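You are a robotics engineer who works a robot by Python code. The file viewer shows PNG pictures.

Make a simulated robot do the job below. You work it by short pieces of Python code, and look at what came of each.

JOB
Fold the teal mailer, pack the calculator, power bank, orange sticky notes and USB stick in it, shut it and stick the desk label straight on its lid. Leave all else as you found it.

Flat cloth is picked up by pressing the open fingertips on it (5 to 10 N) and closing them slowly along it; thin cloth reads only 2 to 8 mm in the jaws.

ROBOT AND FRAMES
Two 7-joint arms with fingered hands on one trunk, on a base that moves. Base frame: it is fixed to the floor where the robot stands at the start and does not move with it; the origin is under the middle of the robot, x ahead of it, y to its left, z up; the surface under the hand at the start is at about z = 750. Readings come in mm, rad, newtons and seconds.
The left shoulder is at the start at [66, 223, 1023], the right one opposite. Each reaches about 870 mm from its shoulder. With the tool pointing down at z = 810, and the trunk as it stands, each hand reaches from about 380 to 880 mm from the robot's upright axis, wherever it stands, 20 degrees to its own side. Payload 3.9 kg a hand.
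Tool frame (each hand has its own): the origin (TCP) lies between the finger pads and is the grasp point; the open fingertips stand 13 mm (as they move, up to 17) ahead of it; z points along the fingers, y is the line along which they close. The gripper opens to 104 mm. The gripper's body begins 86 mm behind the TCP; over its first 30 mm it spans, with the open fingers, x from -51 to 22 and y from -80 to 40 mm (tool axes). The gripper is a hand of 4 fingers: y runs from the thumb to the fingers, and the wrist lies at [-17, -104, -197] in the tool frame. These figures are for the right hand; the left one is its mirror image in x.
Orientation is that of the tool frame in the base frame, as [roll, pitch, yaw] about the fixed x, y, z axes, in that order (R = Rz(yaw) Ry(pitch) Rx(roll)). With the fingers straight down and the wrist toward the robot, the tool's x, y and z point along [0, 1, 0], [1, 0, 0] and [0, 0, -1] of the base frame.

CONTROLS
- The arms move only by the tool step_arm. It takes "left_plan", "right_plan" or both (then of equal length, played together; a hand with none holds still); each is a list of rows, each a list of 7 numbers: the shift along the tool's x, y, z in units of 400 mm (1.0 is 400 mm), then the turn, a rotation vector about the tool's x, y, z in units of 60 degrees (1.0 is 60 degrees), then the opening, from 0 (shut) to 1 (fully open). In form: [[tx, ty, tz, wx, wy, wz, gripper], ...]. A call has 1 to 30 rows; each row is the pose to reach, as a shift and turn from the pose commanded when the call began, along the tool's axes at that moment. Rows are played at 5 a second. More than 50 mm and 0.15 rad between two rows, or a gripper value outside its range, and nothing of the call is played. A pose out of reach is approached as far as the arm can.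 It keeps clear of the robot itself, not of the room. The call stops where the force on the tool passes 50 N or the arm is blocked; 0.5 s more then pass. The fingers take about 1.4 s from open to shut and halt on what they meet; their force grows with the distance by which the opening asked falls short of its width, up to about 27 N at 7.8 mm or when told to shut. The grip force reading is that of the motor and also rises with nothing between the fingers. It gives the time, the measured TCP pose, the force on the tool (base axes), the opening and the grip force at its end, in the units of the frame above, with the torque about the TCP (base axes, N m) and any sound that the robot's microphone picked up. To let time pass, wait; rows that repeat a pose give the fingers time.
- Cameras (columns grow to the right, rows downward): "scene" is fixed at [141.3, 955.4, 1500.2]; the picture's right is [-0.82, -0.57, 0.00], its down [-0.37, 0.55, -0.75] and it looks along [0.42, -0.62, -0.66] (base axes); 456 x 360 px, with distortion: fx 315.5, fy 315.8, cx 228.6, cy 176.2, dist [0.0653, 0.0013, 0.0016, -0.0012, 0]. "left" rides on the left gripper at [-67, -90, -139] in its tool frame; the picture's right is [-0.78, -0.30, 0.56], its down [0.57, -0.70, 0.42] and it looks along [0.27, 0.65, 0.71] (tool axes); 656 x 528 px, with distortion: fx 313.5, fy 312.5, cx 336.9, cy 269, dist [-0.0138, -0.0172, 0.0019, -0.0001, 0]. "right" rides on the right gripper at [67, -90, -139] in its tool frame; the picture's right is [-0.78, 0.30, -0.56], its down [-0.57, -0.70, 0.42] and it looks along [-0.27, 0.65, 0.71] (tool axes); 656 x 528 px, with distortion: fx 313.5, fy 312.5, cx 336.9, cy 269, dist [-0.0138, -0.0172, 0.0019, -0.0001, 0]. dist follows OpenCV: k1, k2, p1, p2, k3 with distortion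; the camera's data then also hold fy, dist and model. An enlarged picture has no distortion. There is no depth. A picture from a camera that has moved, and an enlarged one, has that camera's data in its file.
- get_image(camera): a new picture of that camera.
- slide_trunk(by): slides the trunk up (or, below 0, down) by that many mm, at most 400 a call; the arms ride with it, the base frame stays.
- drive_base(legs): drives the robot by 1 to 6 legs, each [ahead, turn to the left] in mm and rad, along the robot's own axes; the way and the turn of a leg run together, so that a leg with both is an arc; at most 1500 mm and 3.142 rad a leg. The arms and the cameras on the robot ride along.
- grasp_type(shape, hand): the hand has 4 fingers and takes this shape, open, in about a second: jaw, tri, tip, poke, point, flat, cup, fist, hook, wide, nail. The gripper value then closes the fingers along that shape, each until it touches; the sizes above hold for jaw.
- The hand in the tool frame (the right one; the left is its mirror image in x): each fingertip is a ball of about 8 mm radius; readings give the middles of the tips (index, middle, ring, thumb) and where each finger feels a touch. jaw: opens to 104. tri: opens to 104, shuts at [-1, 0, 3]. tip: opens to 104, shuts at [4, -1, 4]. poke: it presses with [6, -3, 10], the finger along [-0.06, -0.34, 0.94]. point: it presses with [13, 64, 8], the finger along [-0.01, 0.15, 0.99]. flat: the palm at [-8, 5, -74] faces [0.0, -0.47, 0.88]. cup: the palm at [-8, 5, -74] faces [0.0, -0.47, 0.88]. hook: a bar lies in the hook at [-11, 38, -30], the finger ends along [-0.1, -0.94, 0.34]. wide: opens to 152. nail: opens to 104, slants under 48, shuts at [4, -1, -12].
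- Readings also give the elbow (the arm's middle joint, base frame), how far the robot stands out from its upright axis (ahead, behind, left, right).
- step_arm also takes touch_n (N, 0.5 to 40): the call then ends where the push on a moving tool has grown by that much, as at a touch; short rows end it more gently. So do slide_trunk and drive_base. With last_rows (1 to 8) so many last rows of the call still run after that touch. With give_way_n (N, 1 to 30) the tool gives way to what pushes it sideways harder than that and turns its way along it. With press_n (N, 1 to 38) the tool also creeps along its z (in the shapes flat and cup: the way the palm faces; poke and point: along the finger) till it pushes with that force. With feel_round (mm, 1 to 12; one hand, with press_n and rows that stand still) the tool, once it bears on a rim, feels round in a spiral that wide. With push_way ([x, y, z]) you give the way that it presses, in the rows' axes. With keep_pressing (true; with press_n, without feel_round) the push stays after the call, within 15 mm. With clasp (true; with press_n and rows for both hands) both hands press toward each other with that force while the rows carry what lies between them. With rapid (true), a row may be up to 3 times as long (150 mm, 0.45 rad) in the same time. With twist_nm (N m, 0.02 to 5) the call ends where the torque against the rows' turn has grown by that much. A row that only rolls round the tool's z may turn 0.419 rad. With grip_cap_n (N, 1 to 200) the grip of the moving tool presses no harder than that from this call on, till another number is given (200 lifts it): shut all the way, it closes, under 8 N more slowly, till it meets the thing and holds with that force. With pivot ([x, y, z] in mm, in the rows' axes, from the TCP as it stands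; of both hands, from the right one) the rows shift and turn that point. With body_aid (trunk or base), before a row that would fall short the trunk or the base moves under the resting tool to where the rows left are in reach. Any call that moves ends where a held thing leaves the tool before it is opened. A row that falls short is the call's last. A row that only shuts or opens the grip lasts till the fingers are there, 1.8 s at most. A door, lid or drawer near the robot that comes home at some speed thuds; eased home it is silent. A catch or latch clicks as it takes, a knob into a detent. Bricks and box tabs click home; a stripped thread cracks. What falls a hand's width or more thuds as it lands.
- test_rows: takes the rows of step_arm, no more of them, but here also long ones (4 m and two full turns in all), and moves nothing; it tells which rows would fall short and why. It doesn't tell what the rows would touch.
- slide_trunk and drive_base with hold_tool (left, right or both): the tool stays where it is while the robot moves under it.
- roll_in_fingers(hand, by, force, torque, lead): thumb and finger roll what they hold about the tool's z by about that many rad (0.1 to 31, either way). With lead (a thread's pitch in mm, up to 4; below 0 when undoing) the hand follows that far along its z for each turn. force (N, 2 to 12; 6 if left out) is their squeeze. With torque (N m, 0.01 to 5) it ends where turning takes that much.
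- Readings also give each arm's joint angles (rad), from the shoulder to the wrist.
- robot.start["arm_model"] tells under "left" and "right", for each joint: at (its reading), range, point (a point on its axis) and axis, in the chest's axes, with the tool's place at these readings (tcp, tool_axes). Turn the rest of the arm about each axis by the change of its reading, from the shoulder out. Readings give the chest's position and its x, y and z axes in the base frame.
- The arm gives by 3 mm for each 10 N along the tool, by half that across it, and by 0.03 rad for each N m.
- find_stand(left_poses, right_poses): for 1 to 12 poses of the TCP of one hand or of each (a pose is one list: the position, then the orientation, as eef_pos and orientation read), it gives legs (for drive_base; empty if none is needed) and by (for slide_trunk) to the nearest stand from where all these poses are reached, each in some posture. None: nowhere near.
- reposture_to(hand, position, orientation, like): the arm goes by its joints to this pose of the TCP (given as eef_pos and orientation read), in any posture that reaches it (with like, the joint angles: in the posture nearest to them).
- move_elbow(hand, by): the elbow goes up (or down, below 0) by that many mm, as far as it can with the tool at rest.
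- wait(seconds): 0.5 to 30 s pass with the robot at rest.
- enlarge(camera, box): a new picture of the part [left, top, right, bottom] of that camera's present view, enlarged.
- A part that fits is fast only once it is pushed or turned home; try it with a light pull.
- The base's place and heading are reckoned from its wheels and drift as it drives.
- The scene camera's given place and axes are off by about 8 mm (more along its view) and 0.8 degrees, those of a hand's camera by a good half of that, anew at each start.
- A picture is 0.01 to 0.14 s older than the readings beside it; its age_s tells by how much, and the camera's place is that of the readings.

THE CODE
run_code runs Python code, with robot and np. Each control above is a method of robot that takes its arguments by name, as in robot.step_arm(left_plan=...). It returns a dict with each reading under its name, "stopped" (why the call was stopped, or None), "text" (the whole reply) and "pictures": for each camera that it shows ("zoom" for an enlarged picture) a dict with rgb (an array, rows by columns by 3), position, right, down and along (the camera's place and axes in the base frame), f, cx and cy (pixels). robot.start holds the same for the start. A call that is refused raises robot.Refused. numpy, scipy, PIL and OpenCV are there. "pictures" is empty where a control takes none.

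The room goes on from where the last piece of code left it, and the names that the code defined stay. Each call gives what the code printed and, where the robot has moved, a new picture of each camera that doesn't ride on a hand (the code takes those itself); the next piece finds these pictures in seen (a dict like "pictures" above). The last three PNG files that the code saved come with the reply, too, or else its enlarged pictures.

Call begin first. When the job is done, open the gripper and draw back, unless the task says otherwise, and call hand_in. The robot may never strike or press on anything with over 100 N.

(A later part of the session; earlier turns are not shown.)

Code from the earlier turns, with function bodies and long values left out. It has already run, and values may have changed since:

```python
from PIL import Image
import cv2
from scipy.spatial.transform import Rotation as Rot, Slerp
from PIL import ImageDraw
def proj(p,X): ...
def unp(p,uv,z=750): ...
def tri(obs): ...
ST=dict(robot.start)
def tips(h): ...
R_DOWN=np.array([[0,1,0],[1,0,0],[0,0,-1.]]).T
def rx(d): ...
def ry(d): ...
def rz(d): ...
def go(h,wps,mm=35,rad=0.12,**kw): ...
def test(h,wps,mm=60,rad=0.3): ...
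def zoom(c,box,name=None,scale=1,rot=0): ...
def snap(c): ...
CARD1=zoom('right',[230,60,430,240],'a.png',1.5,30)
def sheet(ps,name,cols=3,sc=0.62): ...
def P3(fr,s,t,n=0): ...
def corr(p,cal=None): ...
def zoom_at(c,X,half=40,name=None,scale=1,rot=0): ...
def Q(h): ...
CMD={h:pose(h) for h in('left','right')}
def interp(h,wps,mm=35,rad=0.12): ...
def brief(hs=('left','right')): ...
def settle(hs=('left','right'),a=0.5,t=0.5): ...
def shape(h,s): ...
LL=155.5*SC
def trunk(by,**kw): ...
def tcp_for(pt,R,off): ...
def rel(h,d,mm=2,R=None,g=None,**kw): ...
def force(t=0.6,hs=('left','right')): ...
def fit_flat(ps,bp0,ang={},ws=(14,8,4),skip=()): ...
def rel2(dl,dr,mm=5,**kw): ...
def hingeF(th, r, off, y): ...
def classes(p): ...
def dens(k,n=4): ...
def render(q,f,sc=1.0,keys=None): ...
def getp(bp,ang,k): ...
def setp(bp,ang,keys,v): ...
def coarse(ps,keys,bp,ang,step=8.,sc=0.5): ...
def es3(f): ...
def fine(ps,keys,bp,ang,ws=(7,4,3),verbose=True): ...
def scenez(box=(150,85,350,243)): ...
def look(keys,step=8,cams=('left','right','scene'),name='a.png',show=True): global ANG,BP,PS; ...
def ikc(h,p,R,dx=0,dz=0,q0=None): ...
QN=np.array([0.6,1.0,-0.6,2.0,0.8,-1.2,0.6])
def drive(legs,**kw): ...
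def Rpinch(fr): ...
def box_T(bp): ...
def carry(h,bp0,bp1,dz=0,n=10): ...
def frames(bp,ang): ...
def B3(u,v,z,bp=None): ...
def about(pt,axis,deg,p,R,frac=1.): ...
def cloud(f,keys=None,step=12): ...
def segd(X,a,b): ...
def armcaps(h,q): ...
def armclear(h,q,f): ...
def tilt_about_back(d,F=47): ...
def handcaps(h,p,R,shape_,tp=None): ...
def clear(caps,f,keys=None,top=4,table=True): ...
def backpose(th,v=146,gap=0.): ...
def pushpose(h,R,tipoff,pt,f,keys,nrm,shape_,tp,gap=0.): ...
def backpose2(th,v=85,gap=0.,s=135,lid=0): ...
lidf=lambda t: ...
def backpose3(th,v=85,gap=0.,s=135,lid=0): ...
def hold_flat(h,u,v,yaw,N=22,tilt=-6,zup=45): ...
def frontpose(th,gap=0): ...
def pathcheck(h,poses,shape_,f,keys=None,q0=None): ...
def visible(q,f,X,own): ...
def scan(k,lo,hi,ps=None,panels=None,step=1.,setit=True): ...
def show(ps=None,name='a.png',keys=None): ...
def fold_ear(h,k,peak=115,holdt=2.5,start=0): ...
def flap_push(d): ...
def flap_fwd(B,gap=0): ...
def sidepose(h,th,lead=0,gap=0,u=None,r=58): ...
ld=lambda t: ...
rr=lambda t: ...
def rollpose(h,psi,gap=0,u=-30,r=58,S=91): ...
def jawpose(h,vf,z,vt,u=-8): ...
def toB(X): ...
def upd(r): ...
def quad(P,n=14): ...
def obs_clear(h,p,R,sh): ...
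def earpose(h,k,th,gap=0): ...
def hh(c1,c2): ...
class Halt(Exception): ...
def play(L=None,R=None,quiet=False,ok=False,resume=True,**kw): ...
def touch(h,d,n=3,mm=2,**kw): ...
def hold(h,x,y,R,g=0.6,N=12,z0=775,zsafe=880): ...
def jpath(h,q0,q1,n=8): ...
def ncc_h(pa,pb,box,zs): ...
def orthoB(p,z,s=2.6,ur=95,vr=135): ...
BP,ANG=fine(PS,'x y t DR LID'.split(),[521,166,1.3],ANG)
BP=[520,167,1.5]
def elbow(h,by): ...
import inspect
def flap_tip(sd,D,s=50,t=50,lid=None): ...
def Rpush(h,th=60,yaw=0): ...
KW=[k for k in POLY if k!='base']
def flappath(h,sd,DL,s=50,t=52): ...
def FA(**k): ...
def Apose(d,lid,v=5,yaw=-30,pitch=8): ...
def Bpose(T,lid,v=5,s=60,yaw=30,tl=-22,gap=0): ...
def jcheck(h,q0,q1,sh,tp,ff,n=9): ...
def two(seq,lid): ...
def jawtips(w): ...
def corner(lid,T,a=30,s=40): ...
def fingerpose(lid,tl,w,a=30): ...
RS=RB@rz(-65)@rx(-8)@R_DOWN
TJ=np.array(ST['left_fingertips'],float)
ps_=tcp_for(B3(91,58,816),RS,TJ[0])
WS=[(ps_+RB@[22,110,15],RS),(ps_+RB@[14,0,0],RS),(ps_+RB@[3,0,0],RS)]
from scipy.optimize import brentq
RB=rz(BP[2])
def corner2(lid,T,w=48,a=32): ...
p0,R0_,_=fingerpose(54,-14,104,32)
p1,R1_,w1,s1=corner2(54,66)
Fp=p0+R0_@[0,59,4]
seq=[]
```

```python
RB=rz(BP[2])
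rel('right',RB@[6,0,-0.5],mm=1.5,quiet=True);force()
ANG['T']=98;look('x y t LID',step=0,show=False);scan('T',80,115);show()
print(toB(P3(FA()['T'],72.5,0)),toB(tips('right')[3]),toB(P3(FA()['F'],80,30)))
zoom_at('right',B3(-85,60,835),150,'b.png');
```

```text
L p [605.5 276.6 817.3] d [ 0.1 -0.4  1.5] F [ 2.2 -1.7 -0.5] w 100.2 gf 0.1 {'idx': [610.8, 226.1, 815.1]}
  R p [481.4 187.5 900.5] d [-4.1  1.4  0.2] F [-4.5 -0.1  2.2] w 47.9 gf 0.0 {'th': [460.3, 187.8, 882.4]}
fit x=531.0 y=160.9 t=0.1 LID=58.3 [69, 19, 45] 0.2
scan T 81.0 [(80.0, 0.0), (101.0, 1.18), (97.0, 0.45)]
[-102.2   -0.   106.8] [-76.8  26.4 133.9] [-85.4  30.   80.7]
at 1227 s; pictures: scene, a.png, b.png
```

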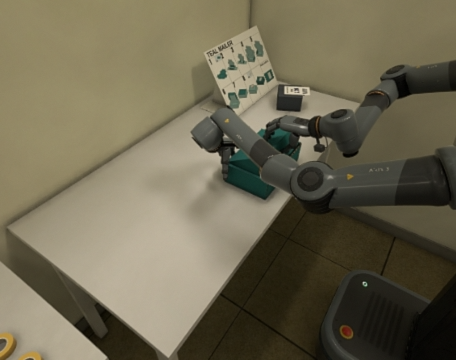

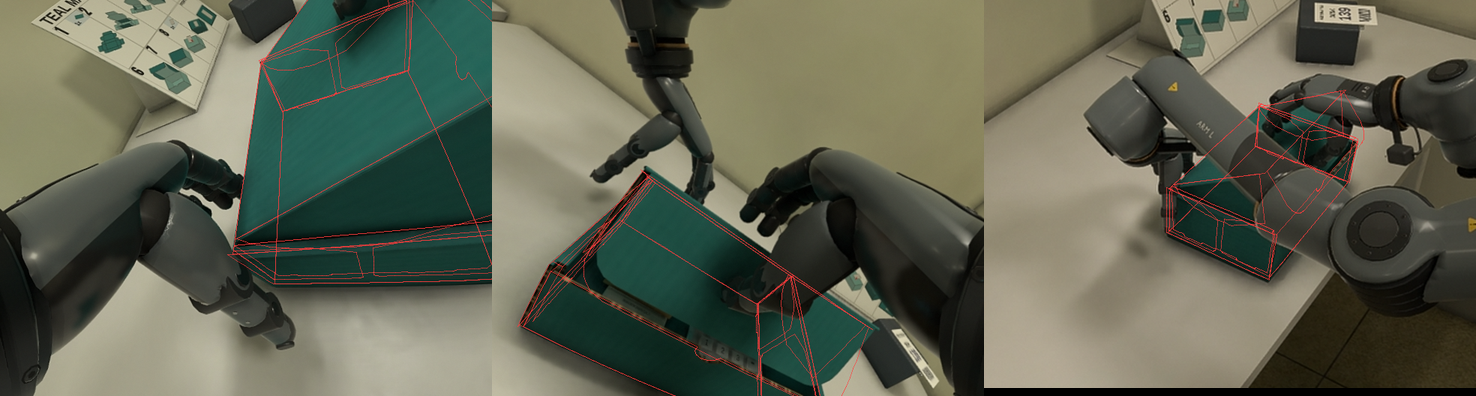

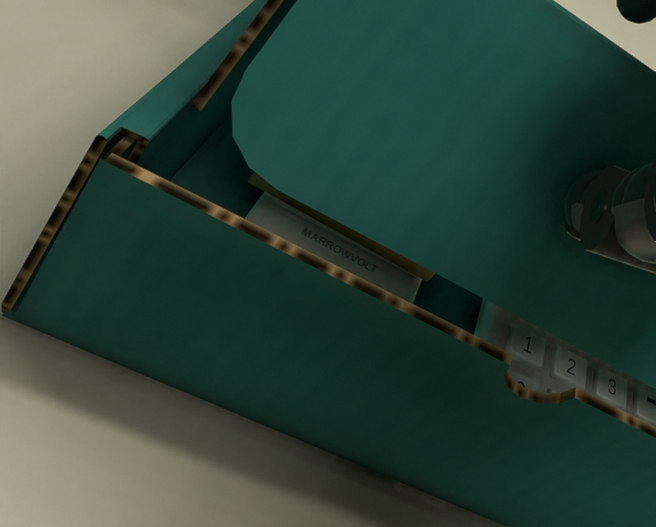

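```python
ANG['T']=101;RB=rz(BP[2]);Hh=FA()['LID'][0];axh=RB@[0,-1.,0]
p0,R0_=CMD['right']
print([np.round(about(Hh,axh,d,p0,R0_)[0]) for d in(0,8)])
go('right',[about(Hh,axh,d,p0,R0_,frac=0.3 if False else 1) for d in(2,4,6,8)],mm=3);force()
ANG['LID']=65;look('x y t LID',step=0,show=False);scan('T',90,115,ps=PS[1:]);show()
print(toB(P3(FA()['T'],72.5,0)),toB(tips('right')[3]))
zoom_at('right',B3(-85,40,835),200,'b.png');
```

```text
[array([485., 186., 900.]), array([477., 186., 882.])]
t 1229.3  
  R p [473.8 184.4 882.3] d [-3.4 -1.7  0.2] F [-3.7  0.   0.2] w 48.0 gf 0.0 {'th': [455.3, 184.5, 860.8]}
  L p [606.2 275.4 817.7] d [ 0.8 -1.6  1.9] F [ 3.5 -1.   0.1] w 99.9 gf 0.0 {'idx': [611.5, 226.8, 814.5]}
  R p [473.6 184.5 882.3] d [-3.6 -1.6  0.2] F [-3.2  0.3  1.5] w 48.0 gf 0.2 {'th': [455.2, 183.7, 860.7]}
fit x=530.8 y=161.6 t=0.4 LID=64.9 [75, 57, 34] 0.46
scan T 109.0 [(109.0, 1.16), (110.0, 0.18)]
[-70.7  -0.   74.2] [-82.8  23.  111. ]
at 1230 s; pictures: scene, a.png, b.png
```

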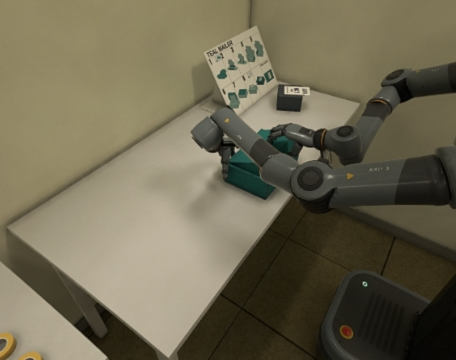

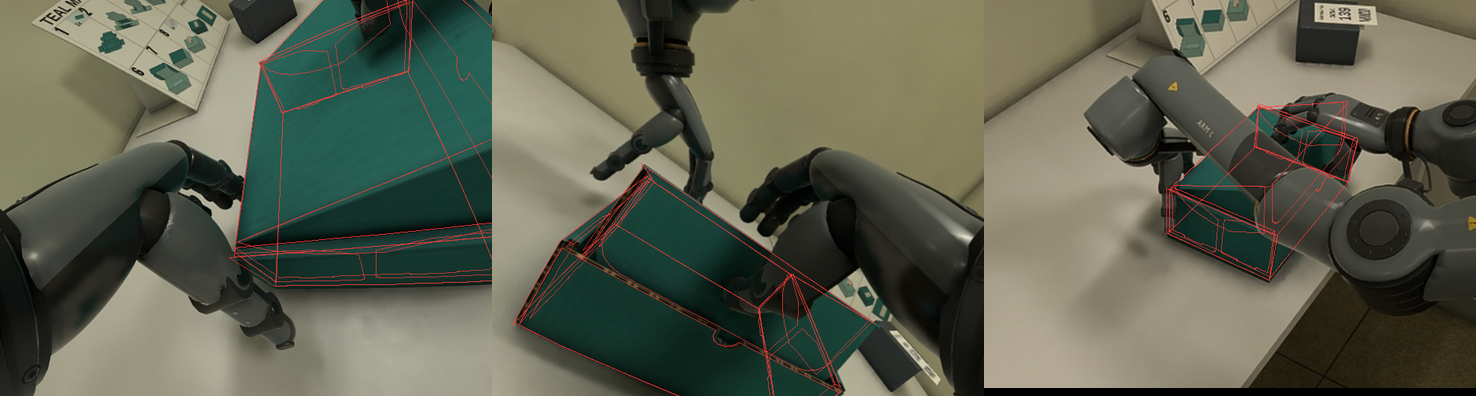

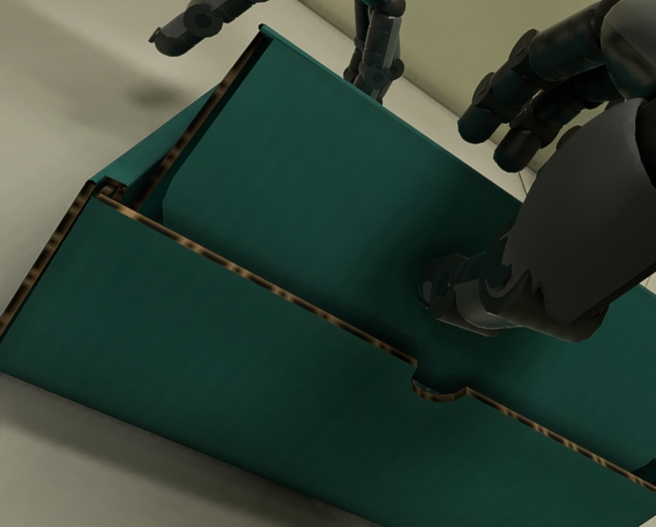

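```python
ANG['T']=101
go('right',[about(Hh,axh,d,p0,R0_) for d in(9.5,11)],mm=3,quiet=True);force(hs=['right'])
ANG['LID']=68;look('LID',step=0,show=False)
def onlid(X):
    fr=FA()['LID'];d=np.array(X)-fr[0];return np.round([LL-d@fr[1],d@fr[2],-d@fr[3]],1)
print('mid tip on lid (a,v,height)',onlid(tips('right')[1]),'thumb',toB(tips('right')[3]),'tilt',np.degrees(np.arctan2(CMD['right'][1][0,2],-CMD['right'][1][2,2])))
```

```text
R p [471.8 185.2 874.9] d [-2.9 -0.9 -0.2] F [-3.7  0.   2.3] w 47.6 gf 0.1 {'th': [455.9, 185.1, 852.5]}
fit LID=67.5 [78, 54, 30] 0.45
mid tip on lid (a,v,height) [32.4 12.7 13.2] thumb [-82.8  23.5 104.3] tilt 37.43914589518498
at 1232 s; pictures: scene, 1399_zoom.png
```

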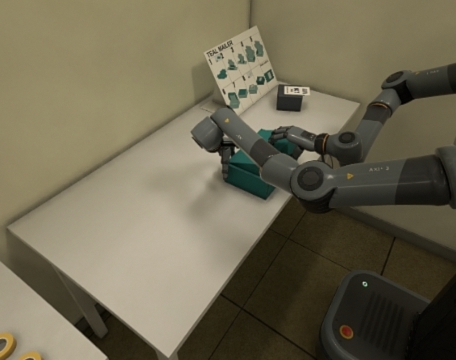

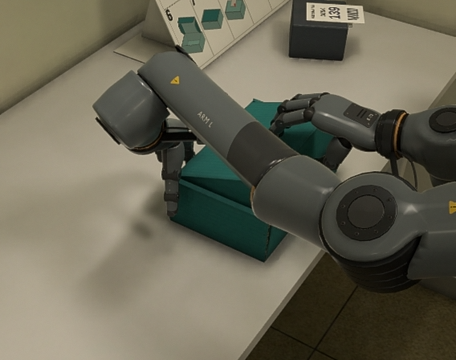

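```python
V0=24
def fp(lid,tl,w,a):
    p,R,w=fingerpose(lid,tl,w,a);return (p,R,w/105 if w<104 else 1.0)
print(np.round(fp(69.5,-33,48,32)[0]-CMD['right'][0],1))
go('right',[fp(69.5,-32,48,32),fp(70.5,-24,48,32)],mm=3,rad=0.04,quiet=True);brief()
seq=[fp(70.5,tl,w,32) for tl,w in zip(np.linspace(-23,-14,10),np.linspace(54,104,10))]
play(R=seq+seq[-1:]*2);force()
ANG['LID']=70.5;look('x y t LID',step=0)
```

```text
[-8.3 -0.8 -6.8]
  L p [604.8 275.9 816.3] d [-0.6 -1.1  0.5] F [ 0.2 -0.4 -0.3] w 100.2 gf 0.0 
  R p [462.8 184.3 872.8] d [-1. -1.  2.] F [ 1.3 -0.1  0.9] w 48.3 gf 0.1 {'idx': [490.4, 194.3, 876.3], 'mid': [495.6, 171.8, 875.2]}
t 1236.2  
  R p [433.6 184.3 870.1] d [-1.9 -1.   0.8] F [0.5 0.7 1.1] w 102.9 gf 0.1 {'idx': [488.2, 197.4, 875.1]}
  L p [604.9 276.  816.5] d [-0.5 -1.   0.7] F [ 0.8 -0.3  0.9] w 103.6 gf 0.1 
  R p [433.5 184.3 869.7] d [-2.  -1.   0.4] F [ 0.6 -0.2  1.1] w 103.8 gf 0.0 {'mid': [490.2, 173.4, 874.9]}
fit x=529.9 y=161.7 t=1.4 LID=69.4 [78, 71, 50] 0.47
at 1237 s; pictures: scene, a.png
```

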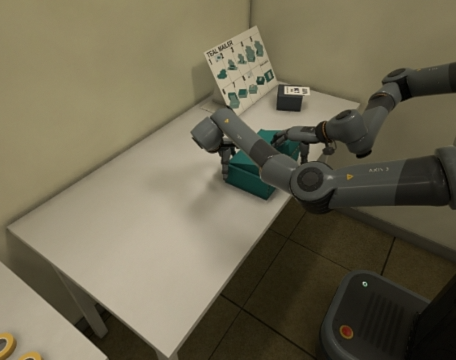

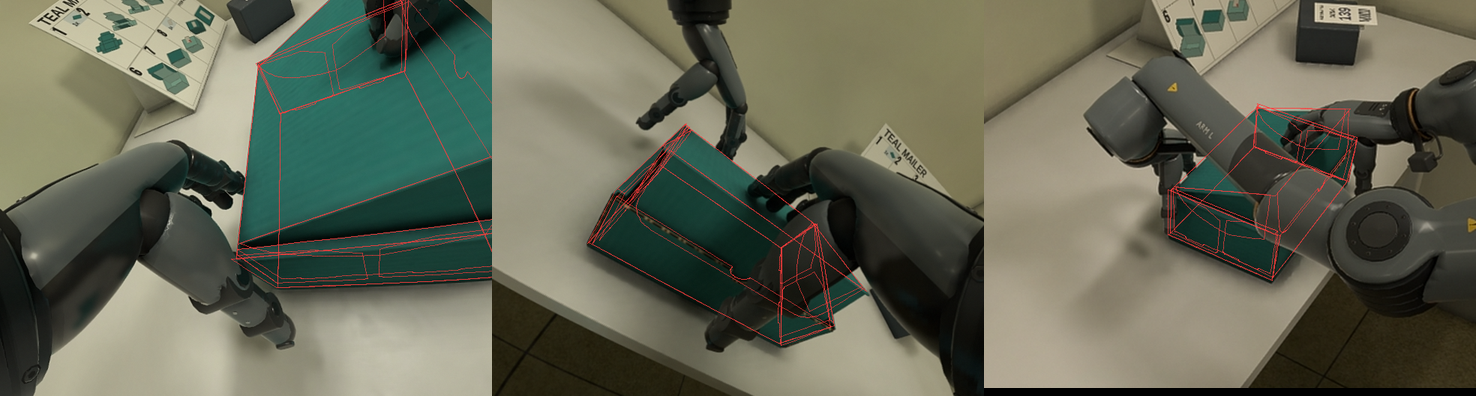

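```python
RB=rz(BP[2])
go('right',[fp(l,-12,104,30) for l in(73,77,81,85)],mm=4,touch_n=7,ok=True);force()
ANG.update(LID=85,T=92);look('LID',step=0,show=False)
go('right',[fp(l,-12,104,30) for l in(87,90)],mm=2,touch_n=7,ok=True);force()
print(toB(tips('right')[1]))
ANG.update(LID=89,T=90);look('x y t LID',step=0)
```

```text
t 1239.4  
  R p [421.7 183.8 841.6] d [-1.9  0.7  0.9] F [-0.6  0.1  1.9] w 102.6 gf 0.1 {'mid': [483.7, 173.6, 842.8]}
  L p [604.7 275.9 816.7] d [-0.7 -1.1  0.9] F [-0.2  0.6  0. ] w 103.6 gf 0.2 
  R p [421.2 183.8 841.7] d [-2.4  0.7  1. ] F [-0.6 -0.4  1.4] w 103.0 gf 0.1 {'mid': [484.3, 173.4, 842.5]}
fit LID=84.3 [94, 64, 66] 0.43
t 1241.9  
  R p [420.8 182.7 829.6] d [-1.8 -0.4  0.1] F [-0.2 -0.1  0.9] w 103.0 gf 0.0 {'mid': [484.3, 171.6, 831.7]}
  L p [604.9 276.  816.5] d [-0.5 -1.   0.7] F [-0.2 -0.6  0.2] w 103.6 gf 0.0 
  R p [420.8 182.7 829.6] d [-1.8 -0.4  0.1] F [0.5 0.2 0.9] w 103.0 gf 0.0 {'mid': [485.7, 172.0, 830.8]}
[-49.   12.6  88.7]
fit x=529.7 y=162.6 t=1.3 LID=67.3 [60, 60, 39] 0.34
at 1242 s; pictures: scene, a.png
```

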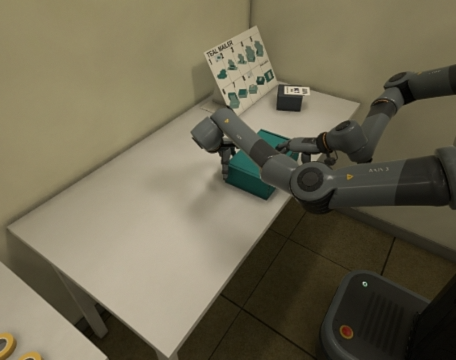

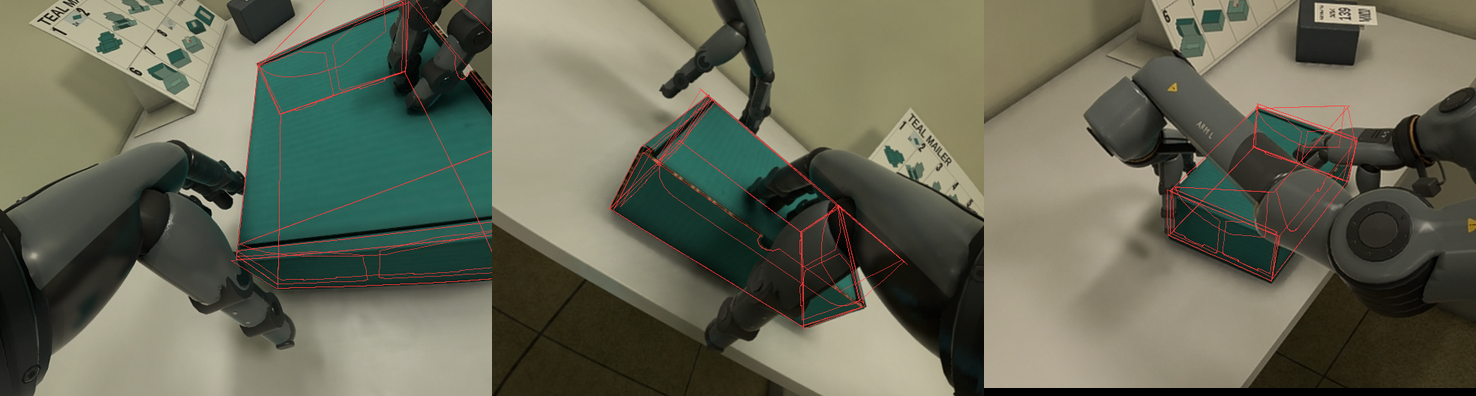

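```python
ANG.update(LID=89.5,T=88)
force(2.0,['right'])
rel('right',[0,0,14],mm=2,quiet=True);force(hs=['right']);rel('right',[0,0,50],mm=15,quiet=True)
go('right',[(B3(-60,-150,930),RB@rz(35)@R_DOWN)],mm=25)
rel('left',RB@[15,0,0],mm=5,quiet=True);go('left',[(B3(40,240,900),RS),(B3(-40,260,930),RB@rz(-45)@R_DOWN)],mm=25);force(2.0)
look('x y t',step=0)
a=zoom_at('left',B3(-20,30,832),200);b=zoom_at('right',B3(-20,-10,832),250)
sheet([Image.fromarray(a['rgb'].astype(np.uint8)),Image.fromarray(b['rgb'].astype(np.uint8))],'b.png',2,1)
```

```text
R p [420.7 182.7 829.9] d [-1.9 -0.4  0.4] F [ 0.4 -0.1  2.7] w 103.0 gf 0.1 {'mid': [485.7, 173.1, 830.4]}
  R p [421.1 182.3 842.6] d [-1.5 -0.8 -0.9] F [-0.7 -0.4  0.6] w 102.3 gf 0.0 
t 1250.1  
  R p [470.4  10.5 928.5] d [-2.9 -0.8 -1.5] F [0.2 0.2 0. ] w 102.3 gf 0.0 
t 1253.7  
  L p [482.  419.7 932.3] d [-1.7 -1.9  2.3] F [ 0.2  0.2 -0.1] w 103.6 gf 0.0 
  L p [483.8 420.5 932.3] d [ 0.1 -1.1  2.3] F [0.5 0.7 0.6] w 103.6 gf 0.1 
  R p [469.6  11.2 929.8] d [-3.7 -0.1 -0.2] F [ 0.4 -0.7  0.6] w 102.3 gf 0.2 
fit x=527.9 y=164.2 t=1.2 [174, 152, 53] 0.5
at 1256 s; pictures: scene, a.png, b.png
```

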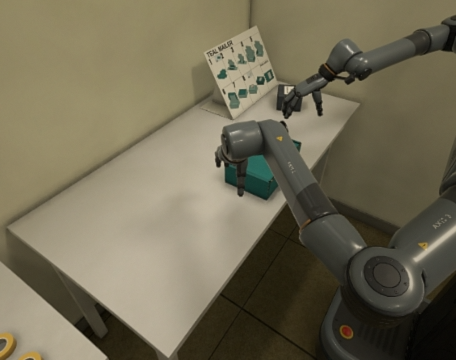

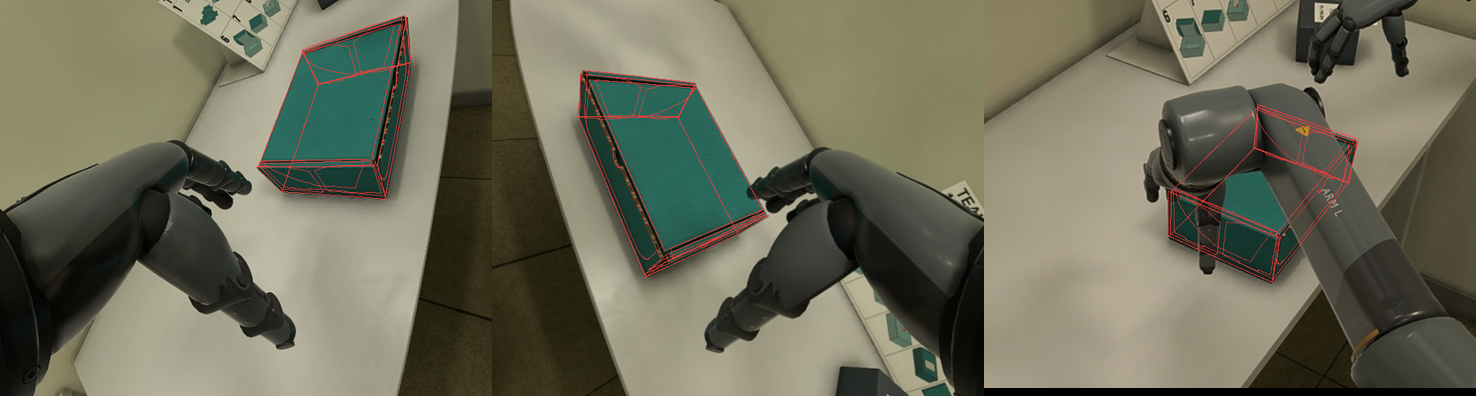

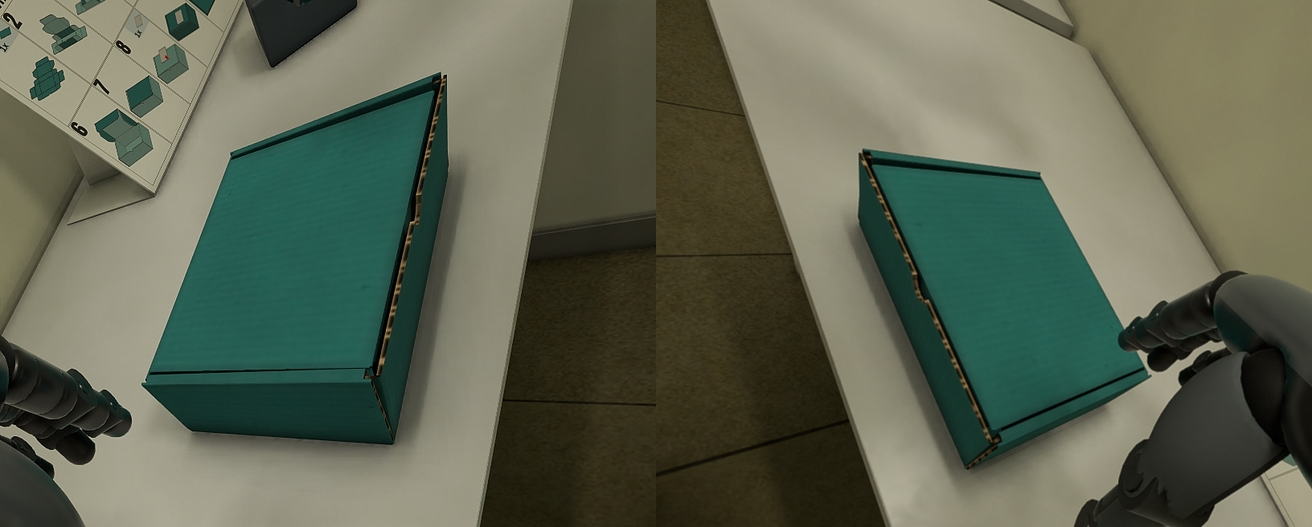

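```python
print({k:type(v) for k,v in CARD1.items()})
go('right',[(np.array([560,-110,960.]),rz(5)@ry(-25)@R_DOWN)],mm=25);settle(['right'])
p=snap('right');Image.fromarray(p['rgb'].astype(np.uint8)).save('a.png')
print(np.round(Q('right'),2),ST['right_elbow'])
```

```text
{'position': <class 'numpy.ndarray'>, 'right': <class 'numpy.ndarray'>, 'down': <class 'numpy.ndarray'>, 'along': <class 'numpy.ndarray'>, 'f': <class 'float'>, 'cx': <class 'float'>, 'cy': <class 'float'>, 'age_s': <class 'float'>, 'rgb': <class 'numpy.ndarray'>}
t 1258.2  
  R p [ 557.6 -109.7  959.9] d [-2.4  0.3 -0.1] F [ 0.  -0.2  1.4] w 102.3 gf 0.1 
[ 0.6  1.4 -0.9  2.   0.3 -0.7  1.3] [94.5, -333.1, 1124.9]
at 1259 s; pictures: scene, a.png
```

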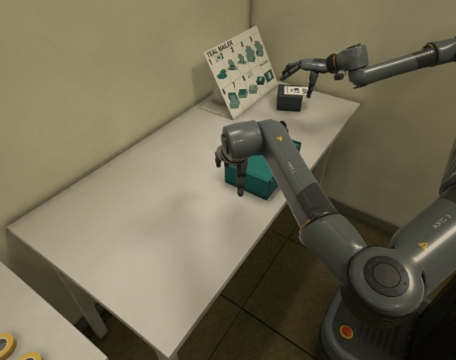

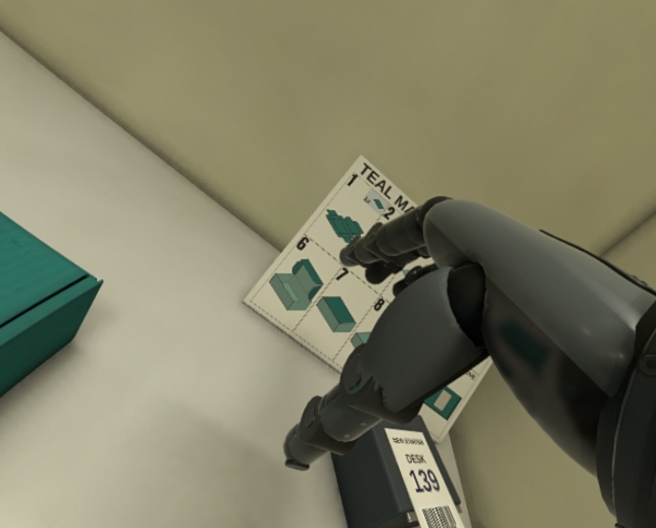

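```python
go('right',[(np.array([610,-200,965.]),rz(-35)@ry(-15)@R_DOWN)],mm=25);settle(['right'])
p=snap('right');Image.fromarray(p['rgb'].astype(np.uint8)).save('a.png')
print(np.round(Q('right'),2),ST['right_elbow'])
```

```text
t 1260.7  
  R p [ 610.1 -201.1  966.1] d [ 0.1 -1.1  1.1] F [ 0.3 -0.2 -0.2] w 102.3 gf 0.0 
[ 0.8  1.1 -0.9  1.7  0.5 -1.3  1.4] [163.7, -291.6, 1103.1]
at 1261 s; pictures: scene, a.png
```

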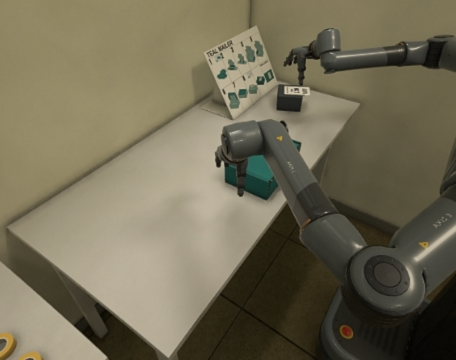

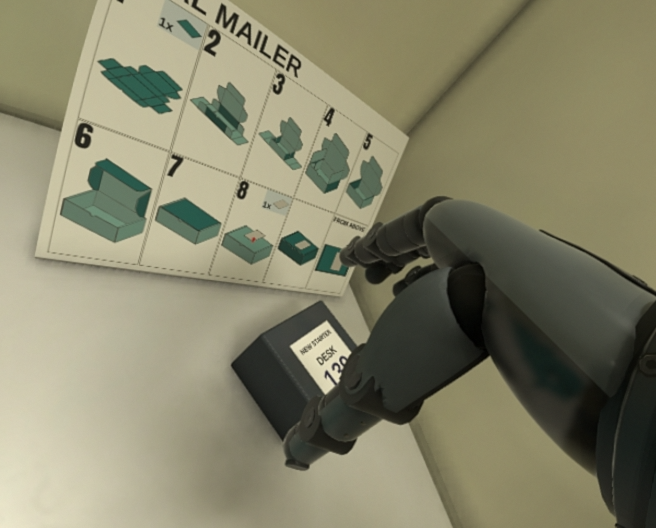

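```python
go('right',[(np.array([630,-280,965.]),rz(-42)@ry(-15)@R_DOWN)],mm=25);settle(['right'])
p=snap('right');Image.fromarray(p['rgb'].astype(np.uint8)).save('a.png')
print(np.round(Q('right'),2),ST['right_elbow'])
```

```text
t 1262.5  
  R p [ 630.3 -279.3  966.4] d [0.3 0.7 1.4] F [1.4 0.4 0.8] w 102.3 gf 0.1 
[ 0.9  1.1 -0.9  1.5  0.5 -1.2  1.4] [171.4, -291.2, 1110.8]
at 1263 s; pictures: scene, a.png
```

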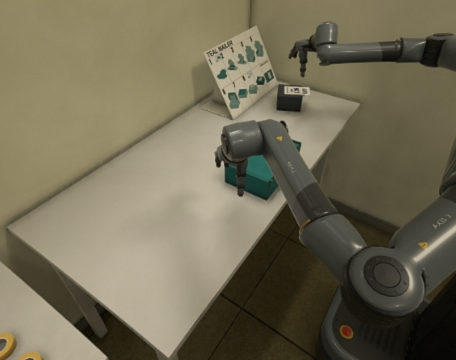

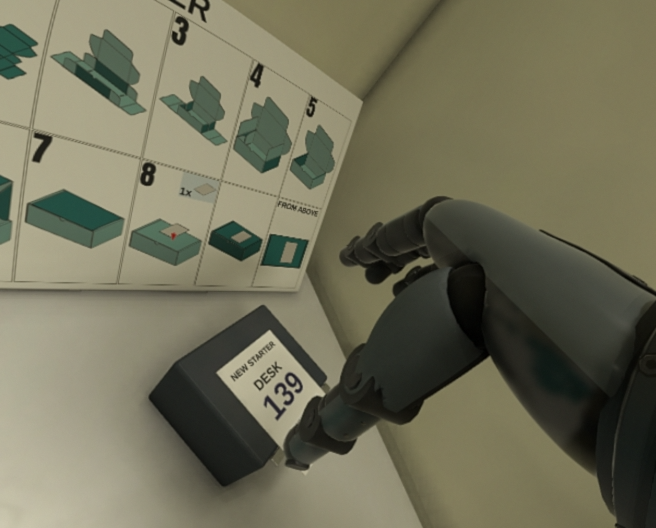

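```python
z=zoom('right',[110,140,330,316],'a.png')
im=z['rgb'].astype(np.uint8);print(im.shape)
z2=zoom('right',[235,190,345,278],'b.png')
```

```text
(527, 656, 3)
at 1263 s; pictures: a.png, b.png
```

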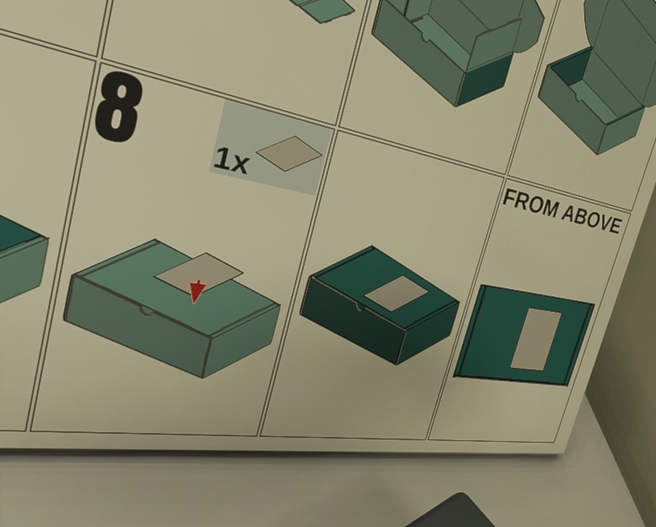

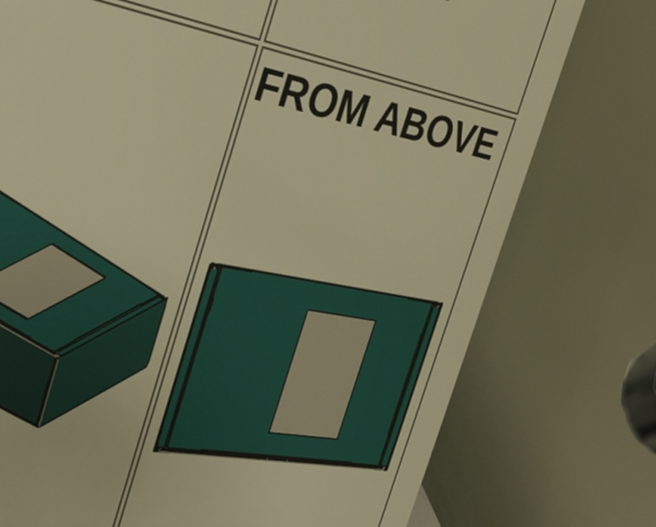

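```python
src=np.float32([[211.5,263.5],[442,303],[386.5,470],[154,451]]);dst=np.float32([[83,127.5],[83,-127.5],[-83,-127.5],[-83,127.5]])
Hm=cv2.getPerspectiveTransform(src,dst)
lab=cv2.perspectiveTransform(np.float32([[[307.5,310],[376,320.5],[337.5,439],[269.5,432]]]),Hm)[0];print(lab,lab.mean(0))
go('right',[(np.array([560,-340,950.]),rz(-45)@ry(5)@R_DOWN)],mm=25);settle(['right'])
pA=snap('right');Image.fromarray(pA['rgb'].astype(np.uint8)).save('a.png')
print(np.round(Q('right'),2),ST['right_elbow'])
```

```text
[[ 56.9  18.4]
 [ 57.1 -58.8]
 [-57.2 -58.9]
 [-56.7  17.5]] [ -0.  -20.4]
t 1264.2  
  R p [ 558.2 -339.4  949.8] d [-1.8  0.6 -0.2] F [ 0.  -0.9 -0.5] w 102.3 gf 0.1 
[ 0.8  1.3 -0.8  1.5  1.  -1.3  1.2] [132.9, -317.1, 1132.4]
at 1265 s; pictures: scene, a.png
```

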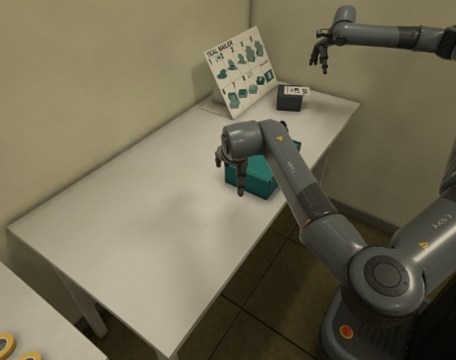

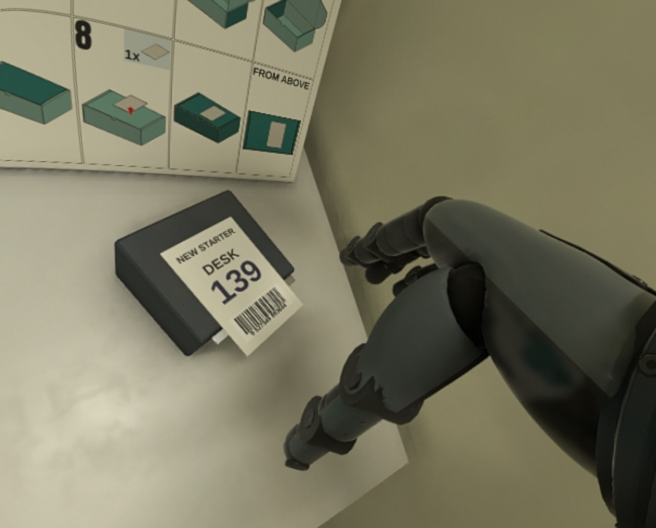

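```python
zA=zoom_at('right',[640,-330,827],120,'a.png')
go('right',[(np.array([500,-330,880.]),rz(-25)@ry(-10)@R_DOWN)],mm=25);settle(['right'])
zB=zoom_at('right',[620,-335,815],130,'b.png')
p=snap('right');Image.fromarray(p['rgb'].astype(np.uint8)).save('c.png')
print(np.round(Q('right'),2),ST['right_elbow']);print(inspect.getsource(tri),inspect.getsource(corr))
```

```text
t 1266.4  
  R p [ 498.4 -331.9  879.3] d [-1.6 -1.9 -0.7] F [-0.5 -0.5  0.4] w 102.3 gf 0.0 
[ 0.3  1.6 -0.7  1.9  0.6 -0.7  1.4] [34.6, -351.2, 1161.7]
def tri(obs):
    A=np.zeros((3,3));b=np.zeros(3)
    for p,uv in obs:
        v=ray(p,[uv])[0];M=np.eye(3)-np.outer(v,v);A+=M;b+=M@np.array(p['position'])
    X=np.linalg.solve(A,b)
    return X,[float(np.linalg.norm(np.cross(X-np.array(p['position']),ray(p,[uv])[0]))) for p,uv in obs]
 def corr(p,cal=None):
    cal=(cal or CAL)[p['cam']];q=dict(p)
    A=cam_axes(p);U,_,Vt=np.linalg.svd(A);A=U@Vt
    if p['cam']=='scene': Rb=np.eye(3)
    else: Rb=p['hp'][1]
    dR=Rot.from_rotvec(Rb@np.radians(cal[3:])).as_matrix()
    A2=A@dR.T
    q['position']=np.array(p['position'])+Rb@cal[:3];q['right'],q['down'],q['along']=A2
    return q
at 1267 s; pictures: scene, a.png, b.png, c.png
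```

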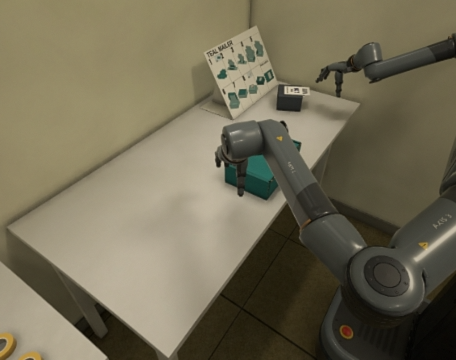

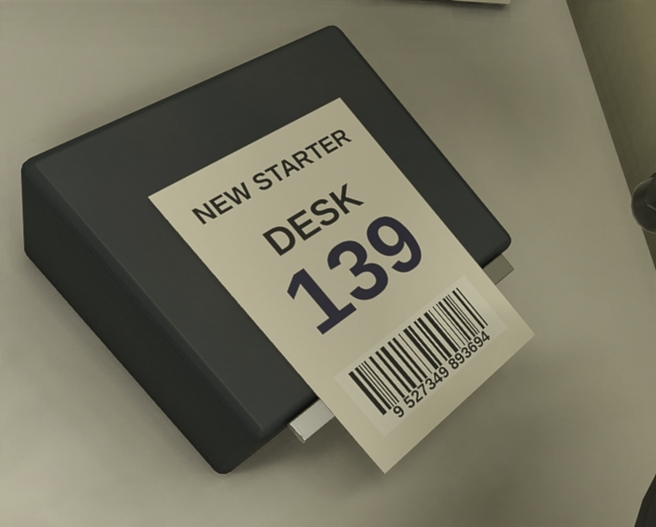

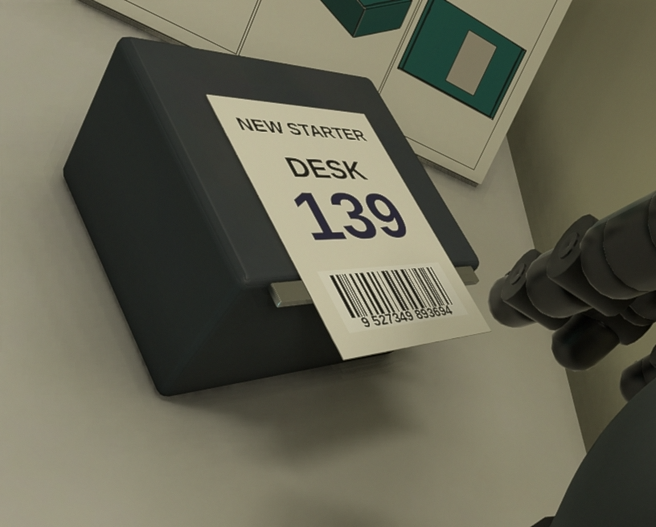

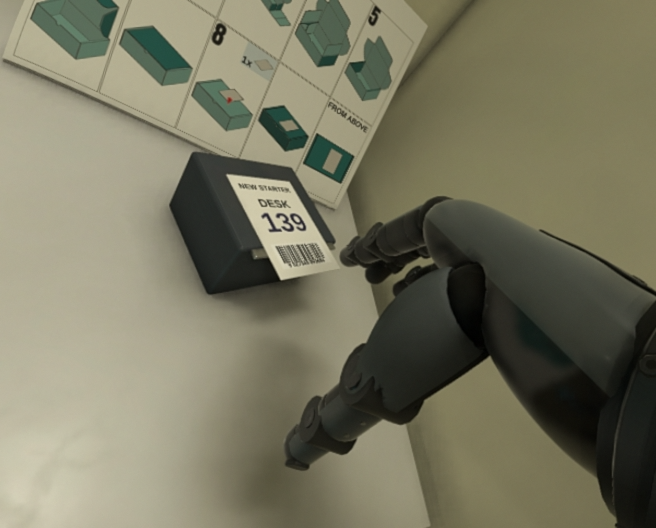

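```python
qa,qb=corr(zA),corr(zB)
pts={'TL':((148.5,196.5),(207,95.5)),'TR':((340,97.5),(363.5,113)),'BR':((534.5,334.5),(491,331.5)),'BL':((385,473.5),(343.5,360)),'barL_front':((301,439),(280,294)),'barR_front':((514,268.5),(479,277)),'dFL':((262,432),(243,281)),'dBL':((27,160),(128,38))}
LP={}
for k,(a,b) in pts.items():
    X,e=tri([(qa,a),(qb,b)]);LP[k]=X;print(k,np.round(X,1),np.round(e,1))
print([np.round(np.linalg.norm(LP[a]-LP[b]),1) for a,b in(('TL','TR'),('TR','BR'),('BR','BL'),('BL','TL'))])
for z_ in(826,827.5,829):
    C=[unp(qa,pts[k][0],z_) for k in('TL','TR','BR','BL')];C=np.array(C).reshape(4,3);print(z_,np.round(C[:,:2],1).tolist(),np.round(np.linalg.norm(C-np.roll(C,-1,0),axis=1),1))
```

```text
TL [ 670.8 -279.7  826.8] [0.6 0.6]
TR [ 704.3 -346.9  827.3] [0.2 0.2]
BR [ 602.4 -397.6  827.3] [0.5 0.5]
BL [ 568.5 -330.3  827.7] [0.4 0.4]
barL_front [ 585.5 -307.1  830.1] [0.5 0.5]
barR_front [ 629.  -396.1  828.5] [0.1 0.1]
dFL [ 591.2 -297.6  824.5] [0.1 0.1]
dBL [ 686.3 -250.8  824.6] [1. 1.]
[np.float64(75.2), np.float64(113.8), np.float64(75.4), np.float64(114.1)]
826 [[671.2, -279.2], [705.1, -347.2], [602.8, -397.9], [568.7, -330.4]] [ 76.  114.1  75.6 114.5]
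827.5 [[670.5, -279.0], [704.2, -346.7], [602.6, -397.0], [568.7, -329.9]] [ 75.6 113.5  75.2 113.9]
829 [[669.9, -278.7], [703.4, -346.1], [602.3, -396.1], [568.6, -329.4]] [ 75.2 112.8  74.7 113.3]
at 1267 s; pictures: none, as the robot has not moved
```

```python
LABC=np.array([[670.7,-279.4,827.3],[704.3,-346.8,827.3],[602.5,-397.3,827.3],[568.6,-330.1,827.3]])
eL=(LABC[0]+LABC[1]-LABC[2]-LABC[3]);eL/=np.linalg.norm(eL);HL_=np.degrees(np.arctan2(eL[1],eL[0]));print(HL_)
RH0=ry(-90)@R_DOWN
def Rlab(head,th,psi): return rz(head)@ry(th)@rz(psi)@RH0
GP=(LABC[2]+LABC[3])/2+eL*13
print(np.round(RH0,1),np.round(GP,1))
seeds=[QN,np.array([0.3,0.8,-0.5,1.8,-0.5,0.8,0.3]),np.array([0.3,0.8,-0.5,1.8,0.8,0.8,0.5]),np.array([0.3,0.8,-0.5,1.8,-1.2,-0.8,2.0]),np.array([0.3,0.8,-0.5,1.8,1.5,-0.8,-0.5])]
for th,psi in((30,-15),(30,0)):
  R=Rlab(HL_,th,psi);p=GP-R@[-1,0,3]
  for dx,dz in((0,0),(0,-100),(80,-100),(160,-100),(80,0),(160,0)):
    o=[]
    for s in seeds:
        q,e,m,el=ikc('right',p,R,dx,dz,s)
        if e<1:o.append((round(m,2),np.round(q,1).tolist(),np.round(el).tolist()))
    o.sort(reverse=True);print(th,psi,dx,dz,o[:2])
  print('wrist',np.round(p+R@[-17,-104,-197]))
```

```text
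26.39620359264361
[[ 0.  0.  1.]
 [ 1.  0.  0.]
 [ 0.  1. -0.]] [ 597.2 -357.9  827.3]
30 -15 0 0 [(0.86, [0.4, 0.5, 0.8, 0.9, 1.8, -1.0, -1.8], [130.0, -200.0, 940.0]), (0.75, [0.4, 0.9, -0.7, 0.8, 0.6, 0.9, 0.4], [107.0, -274.0, 992.0])]
30 -15 0 -100 [(1.18, [0.3, 1.2, -0.6, 1.2, 0.7, 0.6, 0.4], [64.0, -321.0, 943.0]), (1.17, [0.3, 1.2, -0.5, 1.2, 0.7, 0.6, 0.4], [63.0, -318.0, 937.0])]
30 -15 80 -100 [(1.02, [-0.1, 1.0, -0.0, 1.4, 0.1, 0.6, 0.7], [60.0, -300.0, 886.0]), (1.0, [-0.1, 1.2, -0.3, 1.5, 0.8, 0.6, 0.3], [63.0, -335.0, 952.0])]
30 -15 160 -100 [(0.73, [-0.4, 0.9, 0.2, 1.6, 0.1, 0.6, 0.7], [65.0, -292.0, 892.0]), (0.72, [-0.1, 0.4, 0.8, 1.8, 1.9, -0.9, -1.3], [122.0, -189.0, 794.0])]
30 -15 80 0 [(1.17, [0.0, 1.1, -0.5, 1.2, 0.7, 0.8, 0.3], [96.0, -310.0, 1004.0]), (1.13, [0.0, 1.0, -0.4, 1.2, 0.5, 0.8, 0.4], [92.0, -298.0, 985.0])]
30 -15 160 0 [(0.86, [-0.3, 1.1, -0.3, 1.4, 0.7, 0.8, 0.2], [105.0, -321.0, 1025.0]), (0.86, [-0.3, 0.8, -0.0, 1.3, 0.1, 0.8, 0.6], [94.0, -274.0, 960.0])]
wrist [ 381. -424.  836.]
30 0 0 0 []
30 0 0 -100 [(0.84, [0.5, 0.6, 0.7, 0.9, 1.8, -1.2, -1.5], [141.0, -240.0, 879.0]), (0.8, [0.6, 1.2, -1.1, 0.8, 0.7, 1.0, 0.8], [120.0, -308.0, 966.0])]
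30 0 80 -100 [(1.09, [0.1, 1.3, -0.6, 1.2, 0.6, 0.9, 0.7], [107.0, -338.0, 970.0]), (1.09, [0.0, 1.1, -0.3, 1.1, 0.2, 0.9, 1.0], [101.0, -319.0, 921.0])]
30 0 160 -100 [(0.89, [-0.3, 1.5, -0.5, 1.5, 0.9, 1.0, 0.5], [136.0, -353.0, 1032.0]), (0.83, [-0.3, 1.4, -0.3, 1.5, 0.7, 1.0, 0.6], [122.0, -350.0, 1008.0])]
30 0 80 0 [(0.82, [0.3, 1.1, -0.9, 0.9, 0.7, 1.1, 0.7], [155.0, -307.0, 1022.0]), (0.78, [0.3, 1.1, -0.8, 0.8, 0.5, 1.1, 0.7], [150.0, -301.0, 1009.0])]
30 0 160 0 [(0.95, [-0.1, 1.0, -0.2, 1.1, 0.2, 1.1, 0.8], [139.0, -301.0, 988.0]), (0.92, [-0.1, 1.2, -0.6, 1.2, 0.6, 1.1, 0.6], [151.0, -327.0, 1033.0])]
wrist [ 403. -472.  837.]
at 1267 s; pictures: none, as the robot has not moved
```

```python
TH_,PSI=30,-15
RG=Rlab(HL_,TH_,PSI);pg=GP-RG@[-1,0,3]
RBx=Rlab(BP[2],TH_,PSI);pbx=B3(-44,-20.4,860)-RBx@[-1,0,3]
for dz in(-100,-60):
  q=np.array([0.3,1.2,-0.6,1.2,0.7,0.6,0.4])
  for n,p,R in(('pre',pg-eL*60,RG),('grip',pg,RG),('up',pg-eL*60+[0,0,70],RG),('mid',np.array([470,-100,930.]),Rlab(13,TH_,PSI)),('over',pbx+[0,0,70],RBx),('down',pbx,RBx),('back',pbx+[-60,10,0],RBx)):
    q,e,m,el=ikc('right',p,R,0,dz,q);print(dz,n,np.round(q,1),f'e{e:.0f} m{m:.2f}',np.round(el))
print(clear(handcaps('right',pbx,RBx,'jaw',jawtips(0)),FA(),KW,top=6))
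print(np.round(Q('right'),2))
```

```text
-100 pre [ 0.1  1.3 -0.5  1.3  0.8  0.7  0.4] e0 m1.19 [  20. -336.  960.]
-100 grip [ 0.3  1.2 -0.6  1.2  0.7  0.6  0.4] e0 m1.18 [  64. -321.  943.]
-100 up [-0.   1.4 -0.3  1.5  0.8  0.6  0.4] e0 m1.04 [   5. -348.  999.]
-100 mid [-0.2  0.4 -0.2  2.3 -0.6 -0.4  0.8] e0 m0.24 [ -59. -180.  792.]
-100 over [ 0.2  0.1 -0.8  1.9 -1.3 -1.1  1.1] e0 m0.50 [ 77. -66. 778.]
-100 down [ 0.2  0.2 -0.9  1.8 -1.3 -1.1  1.3] e0 m0.60 [ 70. -95. 778.]
-100 back [ 0.1  0.2 -1.   1.9 -1.4 -1.2  1.3] e0 m0.61 [ 33. -97. 770.]
-60 pre [ 0.1  1.2 -0.6  1.2  0.7  0.8  0.4] e0 m1.17 [  33. -326.  979.]
-60 grip [ 0.3  1.1 -0.6  1.1  0.7  0.7  0.4] e0 m1.05 [  77. -308.  964.]
-60 up [ 0.   1.3 -0.4  1.4  0.8  0.6  0.4] e0 m1.12 [  13. -342. 1016.]
-60 mid [-0.3  0.1 -0.1  2.3 -0.3 -0.3  0.3] e0 m0.26 [-75. -97. 812.]
-60 over [ 0.2  0.1 -0.8  1.8 -1.4 -1.1  1.2] e0 m0.49 [ 54. -67. 812.]
-60 down [ 0.2  0.2 -0.9  1.7 -1.4 -1.1  1.4] e0 m0.60 [ 59. -97. 815.]
-60 back [ 0.1  0.2 -1.   1.8 -1.5 -1.2  1.4] e0 m0.63 [  25. -103.  810.]
th:13(LID) th0:24(F) idx:25(LID) mid:28(LID) ring:32(LID) palm:68(F)
[ 0.3  1.6 -0.7  1.9  0.6 -0.7  1.4]
at 1267 s; pictures: none, as the robot has not moved
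```

```python
GP=(LABC[2]+LABC[3])/2+eL*15.5;pg=GP-RG@[-1,0,3]
rel('left',[0,30,50],mm=25,quiet=True)
shape('right','tri');go('right',[(None,None,0.26)],quiet=True)
pre=pg-eL*75
print(test('right',[(pre+[0,20,100],RG)])['text'][:200])
go('right',[(pre+[0,20,100],RG)],mm=25,rad=0.1);print(np.round(Q('right'),2),ST['right_elbow'])
trunk(-85);brief()
print(test('right',[(pre,RG),(pg,RG)])['text'][:300])
print(ST['right_fingertips'])
```

```text
every row is in reach
right fingertips at the last pose, as now bent (base frame): [[540.0, -355.0, 943.0], [544.0, -375.0, 946.0], [486.0, -407.0, 952.0], [522.0, -373.0, 908.0]]
every row is in reach
right fingertips at the last pose, as now bent (base frame): [[540.0, -355.0, 943.0], [544.0, -375.0, 946.0], [486.0, -407.0, 952.0], [522.0, -373.0, 908.0]]
t 1274.5  
  R p [ 530.6 -367.9  925.3] d [ 1.2  1.7 -3.3] F [ 0.3 -0.2  0. ] w 27.6 gf 0.1 
[ 0.   0.7  0.2  1.2 -0.5  0.7  1.1] [19.5, -257.8, 942.1]
trunk None [-87.1, 160.0, 1069.4] 
  L p [484.4 449.5 897.4] d [0. 0. 0.] F [ 0.5 -0.1  0.7] w 103.6 gf 0.1 
  R p [ 529.9 -368.9  844.3] d [0. 0. 0.] F [-0.9 -0.1  0. ] w 27.6 gf 0.0 
every row is in reach
right fingertips at the last pose, as now bent (base frame): [[607.0, -342.0, 842.0], [612.0, -361.0, 845.0], [553.0, -394.0, 851.0], [588.0, -360.0, 807.0]]
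every row is in reach
right fingertips at the last pose, as now bent (base frame): [[607.0, -342.0, 842.0], [612.0, -361.0, 845.0], [553.0, -394.0, 851.0], [588.0, -360.0, 807.0]]
[[9.6, 21.5, 4.6], [-11.1, 20.9, 4.0], [-30.3, -7.4, -54.0], [0.0, -22.3, 1.7]]
at 1276 s; pictures: scene
```

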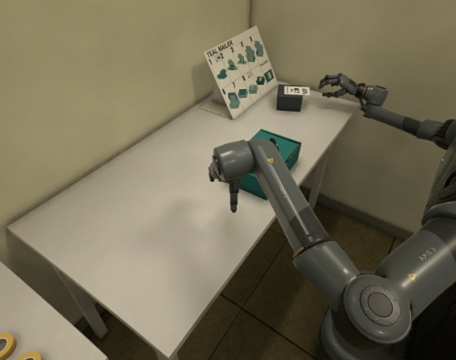

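```python
go('right',[(pre,RG),(pg-eL*42,RG)],mm=10);settle(['right'])
def mark(z,pts,name=None,col=(255,0,0)):
    I=Image.fromarray(z['rgb'].astype(np.uint8));D=ImageDraw.Draw(I)
    for u in proj(corr(z),np.array(pts)):D.ellipse([u[0]-3,u[1]-3,u[0]+3,u[1]+3],outline=col)
    if name:I.save(name)
    return I
z=zoom_at('right',GP,150);mark(z,np.r_[LABC,tips('right')],'a.png')
zs=zoom_at('scene',GP,45);mark(zs,np.r_[LABC,tips('right')],'b.png')
print(tips('right'))
```

```text
t 1278.1  
  R p [ 559.1 -373.3  827.3] d [ 0.1  1.6 -1.3] F [0.6 0.3 0.1] w 27.6 gf 0.1 
[[ 570.3 -358.8  842.5]
 [ 574.3 -379.   844.9]
 [ 516.  -412.1  850.7]
 [ 550.5 -378.2  807.1]]
at 1279 s; pictures: scene, a.png, b.png
```

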